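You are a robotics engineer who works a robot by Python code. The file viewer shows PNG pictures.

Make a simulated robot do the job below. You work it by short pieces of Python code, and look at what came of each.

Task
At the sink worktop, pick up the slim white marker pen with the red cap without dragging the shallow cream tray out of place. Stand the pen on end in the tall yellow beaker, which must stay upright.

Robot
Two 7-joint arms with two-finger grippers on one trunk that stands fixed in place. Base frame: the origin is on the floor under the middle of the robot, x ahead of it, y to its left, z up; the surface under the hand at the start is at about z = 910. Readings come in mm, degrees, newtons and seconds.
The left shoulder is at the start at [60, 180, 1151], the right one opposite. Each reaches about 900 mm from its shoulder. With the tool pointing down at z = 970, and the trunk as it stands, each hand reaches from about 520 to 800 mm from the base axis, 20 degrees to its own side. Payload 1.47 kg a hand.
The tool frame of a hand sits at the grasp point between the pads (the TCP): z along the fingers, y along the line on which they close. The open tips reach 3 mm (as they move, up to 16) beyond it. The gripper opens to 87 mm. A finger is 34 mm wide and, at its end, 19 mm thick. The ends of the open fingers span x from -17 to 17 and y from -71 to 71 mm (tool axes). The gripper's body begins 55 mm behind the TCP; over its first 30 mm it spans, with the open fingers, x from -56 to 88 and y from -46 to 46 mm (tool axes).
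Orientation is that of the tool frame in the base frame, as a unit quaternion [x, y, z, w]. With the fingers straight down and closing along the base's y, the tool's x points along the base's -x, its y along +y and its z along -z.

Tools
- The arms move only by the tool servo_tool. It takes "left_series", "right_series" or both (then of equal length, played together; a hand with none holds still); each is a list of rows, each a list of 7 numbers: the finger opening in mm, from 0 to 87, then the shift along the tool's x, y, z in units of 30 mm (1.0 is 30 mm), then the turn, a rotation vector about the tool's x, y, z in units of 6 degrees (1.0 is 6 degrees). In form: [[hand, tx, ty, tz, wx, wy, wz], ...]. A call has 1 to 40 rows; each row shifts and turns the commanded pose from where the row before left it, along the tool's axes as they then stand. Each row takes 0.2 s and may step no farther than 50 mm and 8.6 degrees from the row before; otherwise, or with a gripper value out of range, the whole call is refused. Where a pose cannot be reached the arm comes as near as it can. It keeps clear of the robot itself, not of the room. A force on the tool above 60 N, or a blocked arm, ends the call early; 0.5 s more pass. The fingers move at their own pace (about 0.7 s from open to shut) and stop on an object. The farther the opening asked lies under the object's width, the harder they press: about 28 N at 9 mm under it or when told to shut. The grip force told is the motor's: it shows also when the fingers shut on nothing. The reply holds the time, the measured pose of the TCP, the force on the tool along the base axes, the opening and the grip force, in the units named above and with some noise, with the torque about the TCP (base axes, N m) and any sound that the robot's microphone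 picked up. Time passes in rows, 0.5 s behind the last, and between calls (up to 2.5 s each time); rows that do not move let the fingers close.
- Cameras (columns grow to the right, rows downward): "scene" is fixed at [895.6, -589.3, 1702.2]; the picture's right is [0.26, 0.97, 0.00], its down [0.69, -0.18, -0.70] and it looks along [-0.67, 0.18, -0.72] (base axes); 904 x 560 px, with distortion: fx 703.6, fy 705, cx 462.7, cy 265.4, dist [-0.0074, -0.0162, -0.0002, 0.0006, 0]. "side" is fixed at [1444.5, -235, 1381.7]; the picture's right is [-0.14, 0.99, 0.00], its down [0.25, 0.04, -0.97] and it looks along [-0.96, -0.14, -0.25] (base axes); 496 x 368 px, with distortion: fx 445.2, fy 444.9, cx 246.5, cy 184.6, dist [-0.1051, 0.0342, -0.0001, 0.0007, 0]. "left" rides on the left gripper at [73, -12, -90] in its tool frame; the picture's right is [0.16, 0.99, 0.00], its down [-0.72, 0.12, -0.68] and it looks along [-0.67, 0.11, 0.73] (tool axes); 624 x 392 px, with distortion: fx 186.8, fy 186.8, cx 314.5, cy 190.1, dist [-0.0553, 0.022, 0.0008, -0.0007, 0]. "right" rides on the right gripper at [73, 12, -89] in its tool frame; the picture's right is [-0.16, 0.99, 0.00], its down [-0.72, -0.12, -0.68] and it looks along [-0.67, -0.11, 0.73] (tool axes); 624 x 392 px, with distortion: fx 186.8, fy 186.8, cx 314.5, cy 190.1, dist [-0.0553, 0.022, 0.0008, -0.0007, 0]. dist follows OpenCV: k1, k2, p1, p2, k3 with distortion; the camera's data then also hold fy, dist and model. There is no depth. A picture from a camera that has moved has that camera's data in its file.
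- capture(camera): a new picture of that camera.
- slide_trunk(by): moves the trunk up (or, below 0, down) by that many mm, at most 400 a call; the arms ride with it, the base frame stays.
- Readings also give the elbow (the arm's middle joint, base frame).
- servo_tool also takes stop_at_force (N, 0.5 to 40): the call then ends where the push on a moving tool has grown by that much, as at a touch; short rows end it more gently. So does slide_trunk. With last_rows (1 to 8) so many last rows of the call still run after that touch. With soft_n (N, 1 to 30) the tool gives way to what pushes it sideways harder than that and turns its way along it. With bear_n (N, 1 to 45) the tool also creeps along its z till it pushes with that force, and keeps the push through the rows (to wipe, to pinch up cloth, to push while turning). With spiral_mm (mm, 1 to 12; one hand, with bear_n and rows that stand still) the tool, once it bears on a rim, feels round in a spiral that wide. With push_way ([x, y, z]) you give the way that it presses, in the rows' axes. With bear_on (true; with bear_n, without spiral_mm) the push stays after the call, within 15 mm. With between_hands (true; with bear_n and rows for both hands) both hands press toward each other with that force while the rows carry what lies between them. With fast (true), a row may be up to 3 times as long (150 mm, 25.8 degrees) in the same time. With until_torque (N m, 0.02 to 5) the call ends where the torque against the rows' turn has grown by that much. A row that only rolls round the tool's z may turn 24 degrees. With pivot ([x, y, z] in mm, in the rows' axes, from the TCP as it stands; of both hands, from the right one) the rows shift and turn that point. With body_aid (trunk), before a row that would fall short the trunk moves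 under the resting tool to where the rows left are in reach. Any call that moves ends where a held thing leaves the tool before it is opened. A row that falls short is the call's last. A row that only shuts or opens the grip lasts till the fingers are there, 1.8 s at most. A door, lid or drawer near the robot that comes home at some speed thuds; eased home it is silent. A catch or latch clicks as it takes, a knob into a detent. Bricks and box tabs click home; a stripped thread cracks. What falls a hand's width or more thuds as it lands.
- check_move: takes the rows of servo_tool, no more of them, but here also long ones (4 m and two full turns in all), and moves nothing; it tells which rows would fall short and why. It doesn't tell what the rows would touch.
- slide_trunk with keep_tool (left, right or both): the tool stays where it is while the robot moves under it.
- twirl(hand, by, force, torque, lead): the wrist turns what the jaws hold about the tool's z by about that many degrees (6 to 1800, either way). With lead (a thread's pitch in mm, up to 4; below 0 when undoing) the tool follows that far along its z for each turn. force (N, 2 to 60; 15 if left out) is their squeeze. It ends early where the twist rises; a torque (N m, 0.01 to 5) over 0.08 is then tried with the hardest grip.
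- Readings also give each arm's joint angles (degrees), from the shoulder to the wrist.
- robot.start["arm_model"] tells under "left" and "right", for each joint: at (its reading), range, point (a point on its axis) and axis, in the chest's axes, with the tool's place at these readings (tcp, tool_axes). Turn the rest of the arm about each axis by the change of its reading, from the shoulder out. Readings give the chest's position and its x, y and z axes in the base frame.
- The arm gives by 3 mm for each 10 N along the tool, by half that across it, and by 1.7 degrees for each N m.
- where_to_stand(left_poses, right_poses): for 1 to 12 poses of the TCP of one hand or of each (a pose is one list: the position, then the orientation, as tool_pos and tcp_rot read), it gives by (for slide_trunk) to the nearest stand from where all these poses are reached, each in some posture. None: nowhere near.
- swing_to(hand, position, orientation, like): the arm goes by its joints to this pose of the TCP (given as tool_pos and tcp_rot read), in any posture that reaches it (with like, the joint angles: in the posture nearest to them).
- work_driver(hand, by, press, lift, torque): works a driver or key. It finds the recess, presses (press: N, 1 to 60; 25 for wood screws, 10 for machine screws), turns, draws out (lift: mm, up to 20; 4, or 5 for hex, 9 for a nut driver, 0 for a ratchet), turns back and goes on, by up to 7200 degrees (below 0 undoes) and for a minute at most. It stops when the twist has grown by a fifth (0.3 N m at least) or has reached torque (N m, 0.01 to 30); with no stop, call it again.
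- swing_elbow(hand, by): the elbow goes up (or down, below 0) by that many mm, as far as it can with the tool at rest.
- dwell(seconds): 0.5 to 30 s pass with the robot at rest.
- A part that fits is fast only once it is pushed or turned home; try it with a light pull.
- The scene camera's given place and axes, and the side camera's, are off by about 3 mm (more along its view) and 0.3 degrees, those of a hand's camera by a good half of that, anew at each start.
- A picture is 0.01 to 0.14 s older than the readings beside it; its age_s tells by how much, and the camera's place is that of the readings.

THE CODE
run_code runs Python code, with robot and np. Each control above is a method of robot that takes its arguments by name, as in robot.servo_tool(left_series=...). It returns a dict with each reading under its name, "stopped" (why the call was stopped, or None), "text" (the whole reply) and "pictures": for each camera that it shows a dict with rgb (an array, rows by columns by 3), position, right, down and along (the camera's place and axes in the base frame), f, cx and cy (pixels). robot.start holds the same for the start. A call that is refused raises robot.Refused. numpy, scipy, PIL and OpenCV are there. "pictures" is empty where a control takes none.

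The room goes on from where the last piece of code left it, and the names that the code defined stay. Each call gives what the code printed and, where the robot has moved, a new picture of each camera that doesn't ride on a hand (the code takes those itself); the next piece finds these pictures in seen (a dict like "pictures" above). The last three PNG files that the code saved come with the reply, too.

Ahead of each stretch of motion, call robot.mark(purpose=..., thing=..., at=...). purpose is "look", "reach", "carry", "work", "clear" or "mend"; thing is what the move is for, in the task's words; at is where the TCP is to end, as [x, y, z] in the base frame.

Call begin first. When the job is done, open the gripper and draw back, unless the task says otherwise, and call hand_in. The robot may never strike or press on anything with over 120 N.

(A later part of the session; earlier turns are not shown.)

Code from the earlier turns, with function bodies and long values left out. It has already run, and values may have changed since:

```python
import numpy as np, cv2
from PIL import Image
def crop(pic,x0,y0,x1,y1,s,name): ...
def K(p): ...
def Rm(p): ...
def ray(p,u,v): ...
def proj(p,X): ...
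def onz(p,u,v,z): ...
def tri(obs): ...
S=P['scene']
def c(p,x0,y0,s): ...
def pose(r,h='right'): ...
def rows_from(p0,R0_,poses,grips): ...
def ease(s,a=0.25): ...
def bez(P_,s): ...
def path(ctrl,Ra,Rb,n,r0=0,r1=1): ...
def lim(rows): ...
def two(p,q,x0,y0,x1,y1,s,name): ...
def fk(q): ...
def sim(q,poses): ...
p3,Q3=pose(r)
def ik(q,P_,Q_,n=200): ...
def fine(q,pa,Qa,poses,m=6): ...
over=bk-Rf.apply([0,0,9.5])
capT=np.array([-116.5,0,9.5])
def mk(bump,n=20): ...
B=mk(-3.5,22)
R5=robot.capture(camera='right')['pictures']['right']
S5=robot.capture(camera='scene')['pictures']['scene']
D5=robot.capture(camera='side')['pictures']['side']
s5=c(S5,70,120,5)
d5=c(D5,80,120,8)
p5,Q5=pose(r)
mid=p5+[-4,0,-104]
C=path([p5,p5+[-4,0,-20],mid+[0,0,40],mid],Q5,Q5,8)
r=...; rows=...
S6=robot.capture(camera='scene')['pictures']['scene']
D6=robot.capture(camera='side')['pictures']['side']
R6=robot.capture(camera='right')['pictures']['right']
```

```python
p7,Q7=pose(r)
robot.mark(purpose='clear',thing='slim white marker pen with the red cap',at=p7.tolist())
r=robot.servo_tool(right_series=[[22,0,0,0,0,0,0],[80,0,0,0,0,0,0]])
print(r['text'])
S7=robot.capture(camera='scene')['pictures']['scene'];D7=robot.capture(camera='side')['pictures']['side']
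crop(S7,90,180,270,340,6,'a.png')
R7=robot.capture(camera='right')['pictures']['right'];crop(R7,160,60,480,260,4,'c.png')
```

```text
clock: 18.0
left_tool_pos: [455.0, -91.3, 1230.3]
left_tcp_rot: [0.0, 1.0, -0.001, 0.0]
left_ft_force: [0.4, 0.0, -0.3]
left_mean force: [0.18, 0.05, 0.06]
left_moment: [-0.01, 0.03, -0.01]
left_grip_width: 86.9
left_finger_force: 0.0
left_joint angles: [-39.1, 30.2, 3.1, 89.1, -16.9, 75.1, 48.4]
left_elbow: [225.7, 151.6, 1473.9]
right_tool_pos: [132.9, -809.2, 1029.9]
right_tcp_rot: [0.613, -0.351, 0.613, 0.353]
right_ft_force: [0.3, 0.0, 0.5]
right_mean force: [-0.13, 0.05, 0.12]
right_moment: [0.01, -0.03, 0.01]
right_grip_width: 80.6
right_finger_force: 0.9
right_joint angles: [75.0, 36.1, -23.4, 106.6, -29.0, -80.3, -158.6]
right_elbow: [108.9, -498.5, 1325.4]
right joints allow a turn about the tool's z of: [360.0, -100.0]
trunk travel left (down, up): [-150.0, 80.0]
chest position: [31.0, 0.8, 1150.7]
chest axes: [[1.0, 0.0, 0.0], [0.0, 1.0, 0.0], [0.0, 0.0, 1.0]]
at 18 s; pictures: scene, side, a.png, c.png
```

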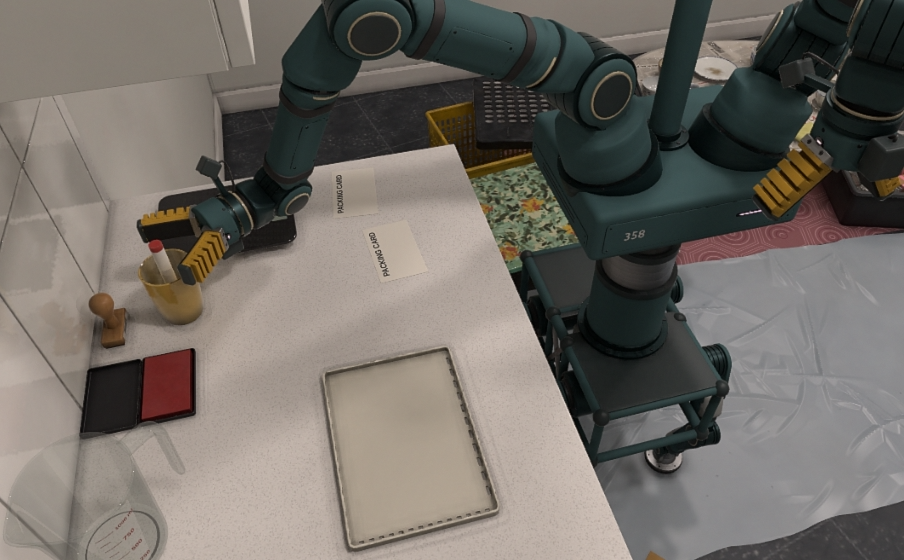

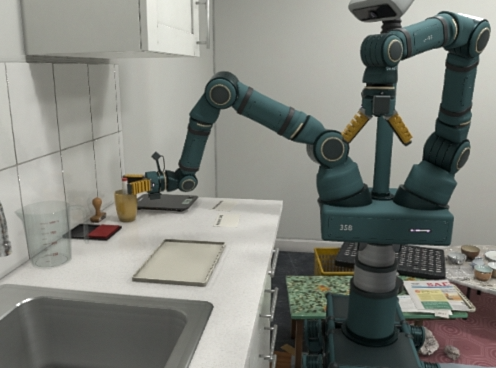

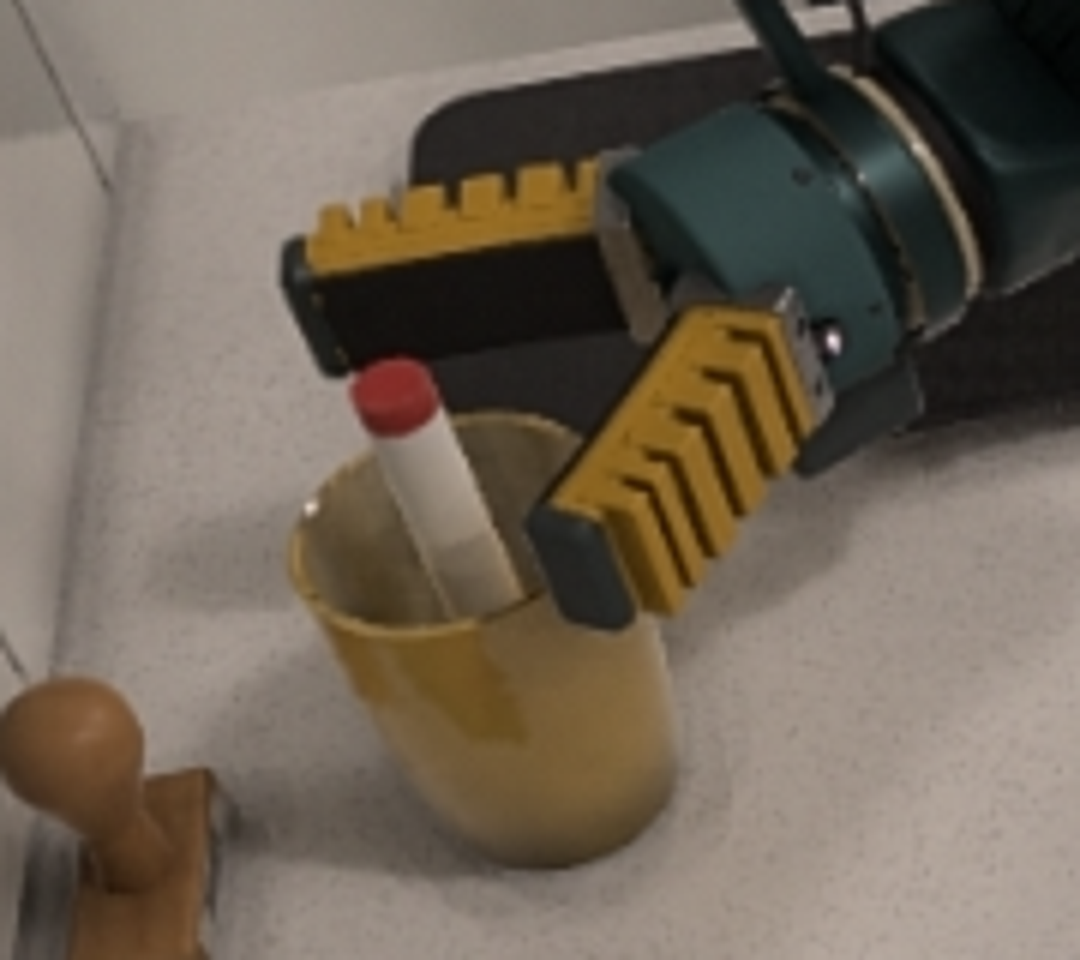

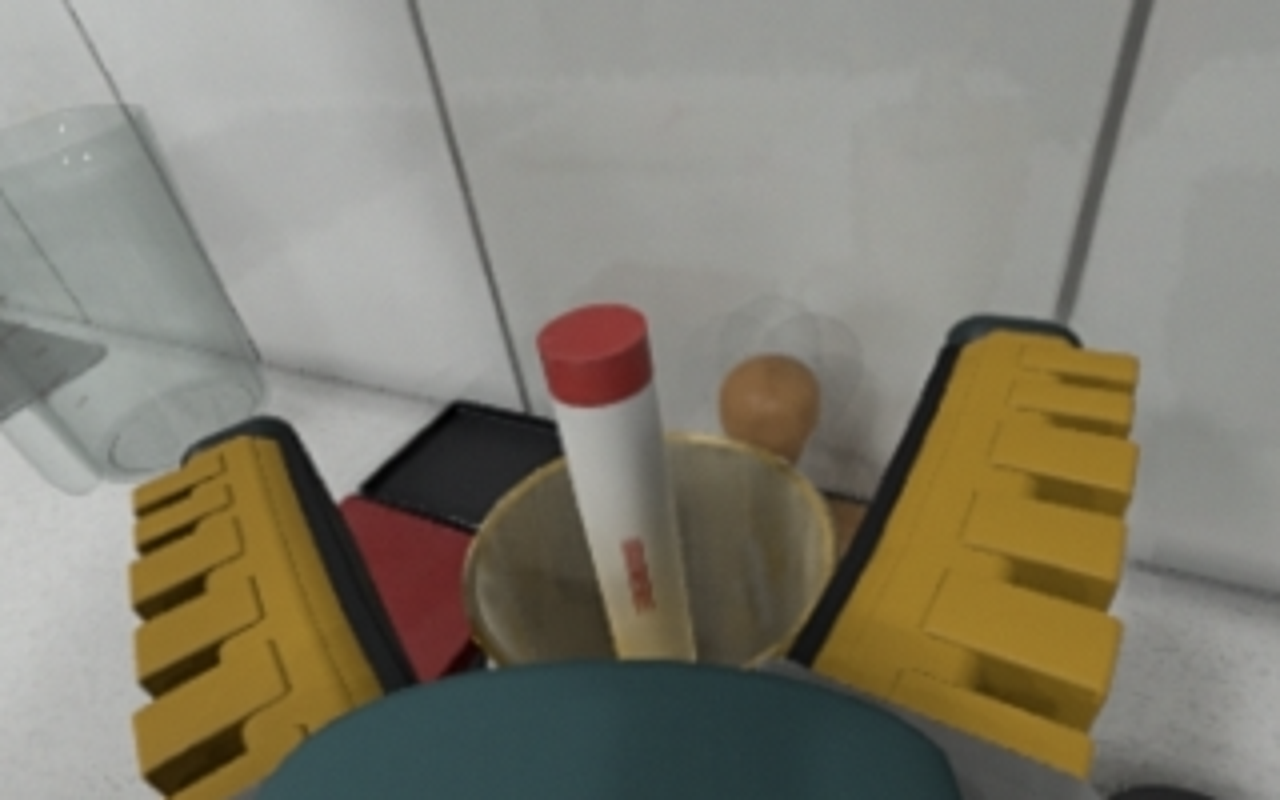

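```python
p8,Q8=pose(r)
end=p8+Q8.apply([0,0,-100])+[0,0,90]
C=path([p8,end],Q8,Q8,7)
rows=rows_from(p8,Q8,C,[80]*7)
chk=robot.check_move(right_series=rows)['text'];print(lim(rows),chk,ik(r['right_joint angles'],end,Q8))
if chk.startswith('every'):
    robot.mark(purpose='clear',thing='slim white marker pen with the red cap',at=end.tolist())
    r=robot.servo_tool(right_series=rows)
    print(r['text'])
S8=robot.capture(camera='scene')['pictures']['scene'];D8=robot.capture(camera='side')['pictures']['side']
crop(S8,90,180,270,340,6,'a.png');crop(D8,90,150,210,240,9,'b.png')
Image.fromarray(((S8['rgb'].astype(int)+S['rgb'])//2).astype(np.uint8)).crop((0,130,560,560)).resize((1120,860)).save('c.png')
```

```text
(np.float64(25.607991570752958), np.float64(0.0)) every row is in reach [  76.24   17.76  -28.87  125.76  -39.56  -83.91 -158.54]
clock: 19.7
left_tool_pos: [455.0, -91.2, 1230.2]
left_tcp_rot: [0.0, 1.0, -0.001, 0.0]
left_ft_force: [0.4, -0.3, -0.7]
left_moment: [-0.01, 0.01, 0.01]
left_grip_width: 86.9
left_finger_force: 0.1
left_joint angles: [-39.1, 30.3, 3.1, 89.1, -16.9, 75.1, 48.4]
left_elbow: [225.7, 151.6, 1473.9]
right_tool_pos: [82.8, -722.2, 1120.4]
right_tcp_rot: [0.613, -0.353, 0.612, 0.354]
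right_ft_force: [0.1, 0.6, -0.4]
right_moment: [0.01, -0.03, 0.0]
right_grip_width: 80.6
right_finger_force: 1.4
right_joint angles: [75.0, 17.4, -30.0, 126.3, -39.3, -83.7, -158.5]
right_elbow: [76.1, -426.9, 1420.2]
right joints allow a turn about the tool's z of: [340.0, -120.0]
trunk travel left (down, up): [-150.0, 80.0]
chest position: [31.0, 0.9, 1150.8]
chest axes: [[1.0, 0.0, 0.0], [0.0, 1.0, -0.0001], [0.0, 0.0001, 1.0]]
at 20 s; pictures: scene, side, a.png, b.png, c.png
```

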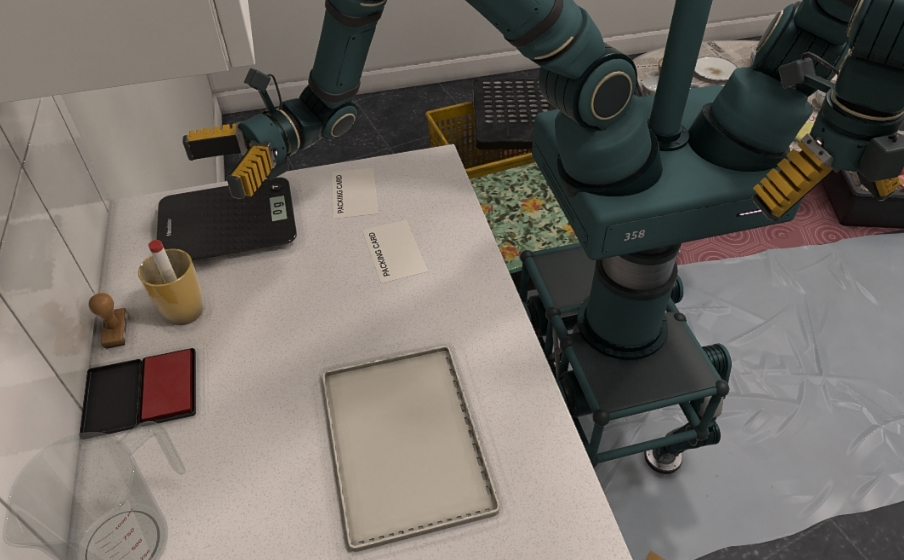

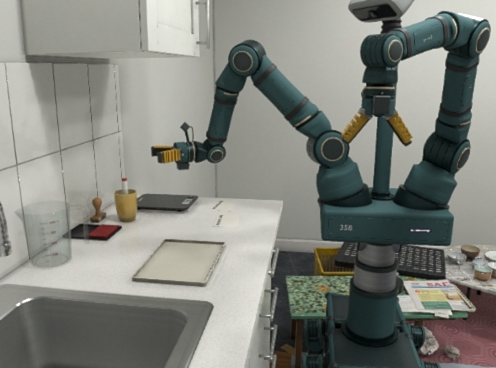

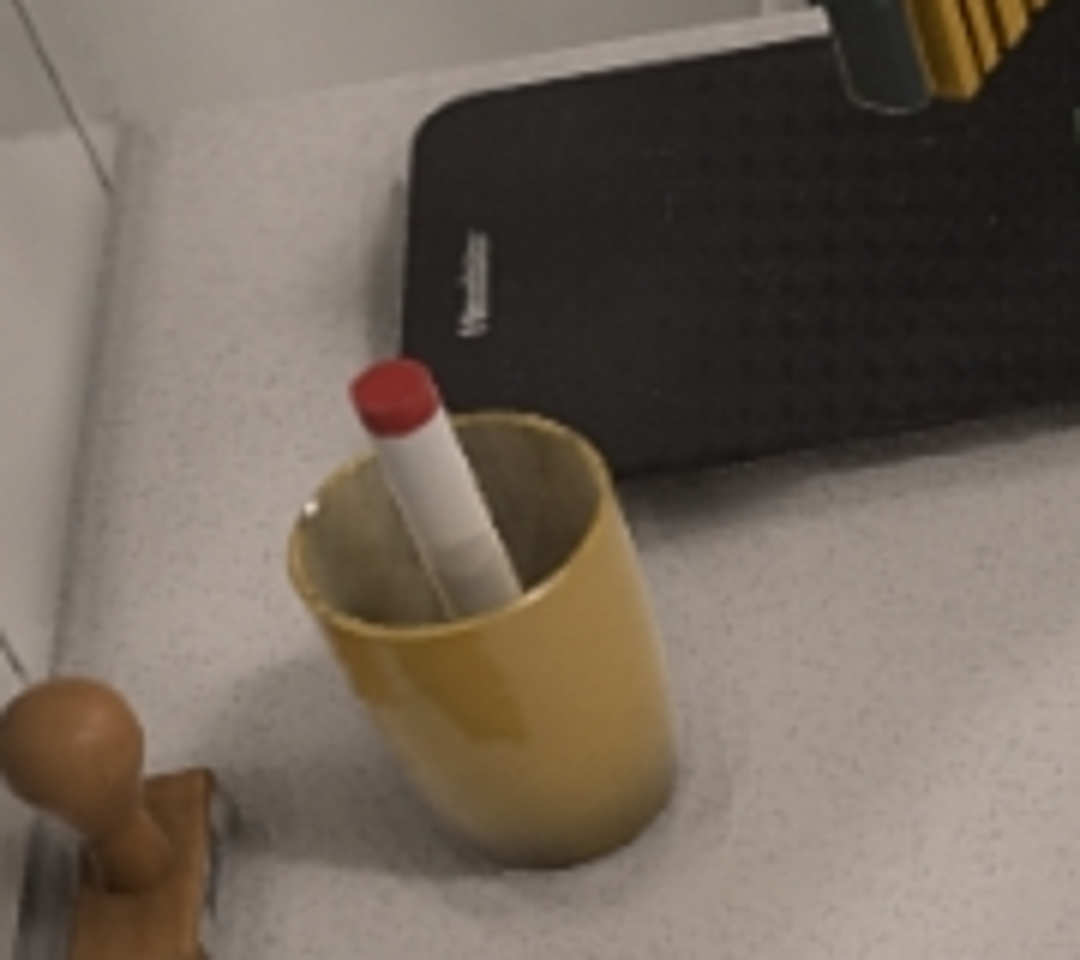

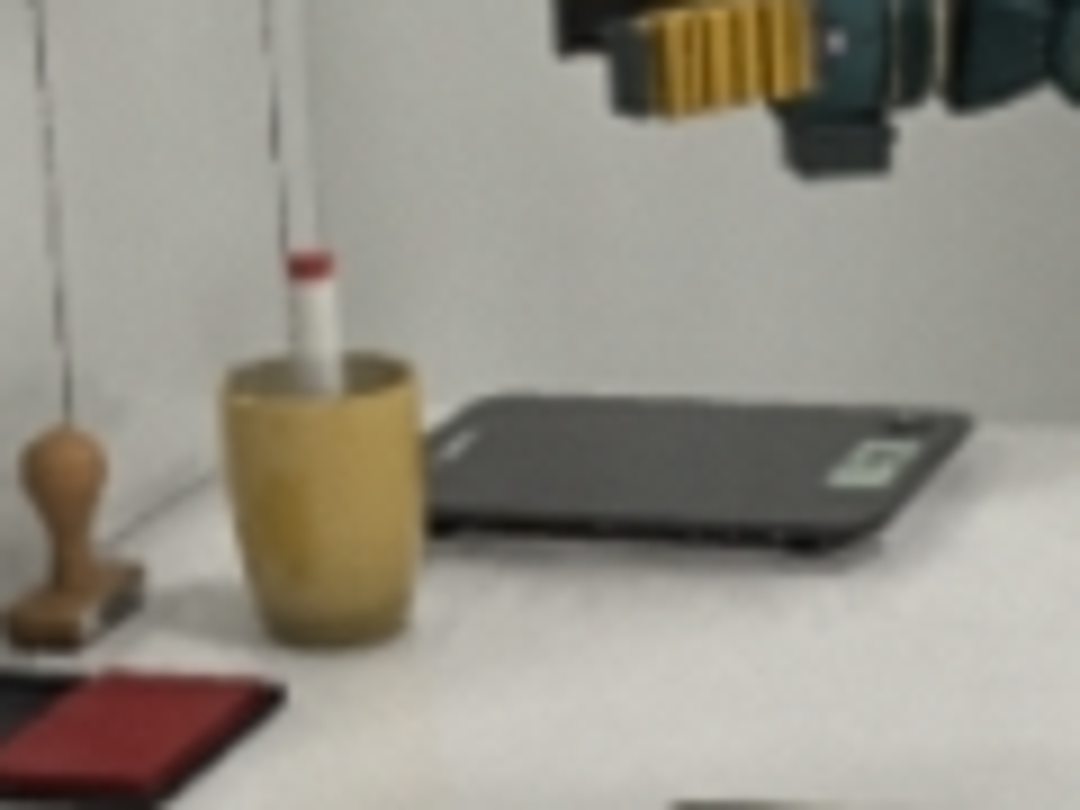

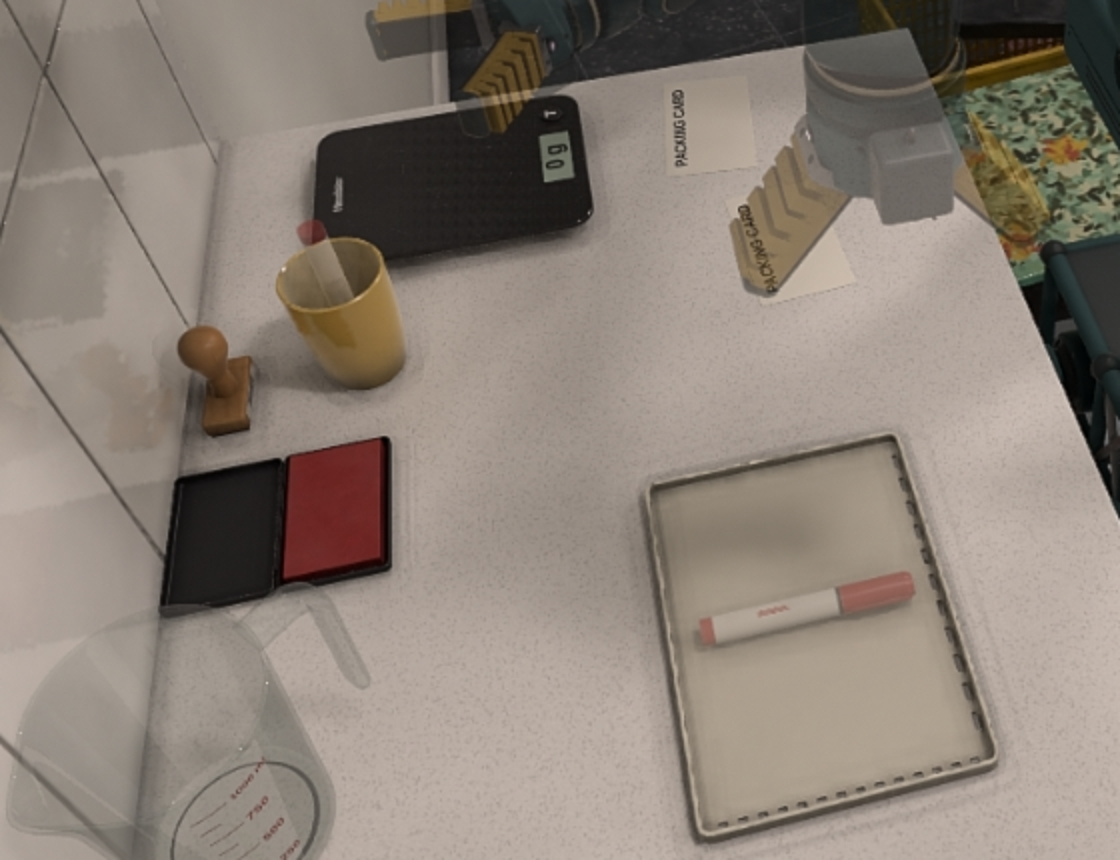

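Request:
hand_in()

```text
Handed in.
```

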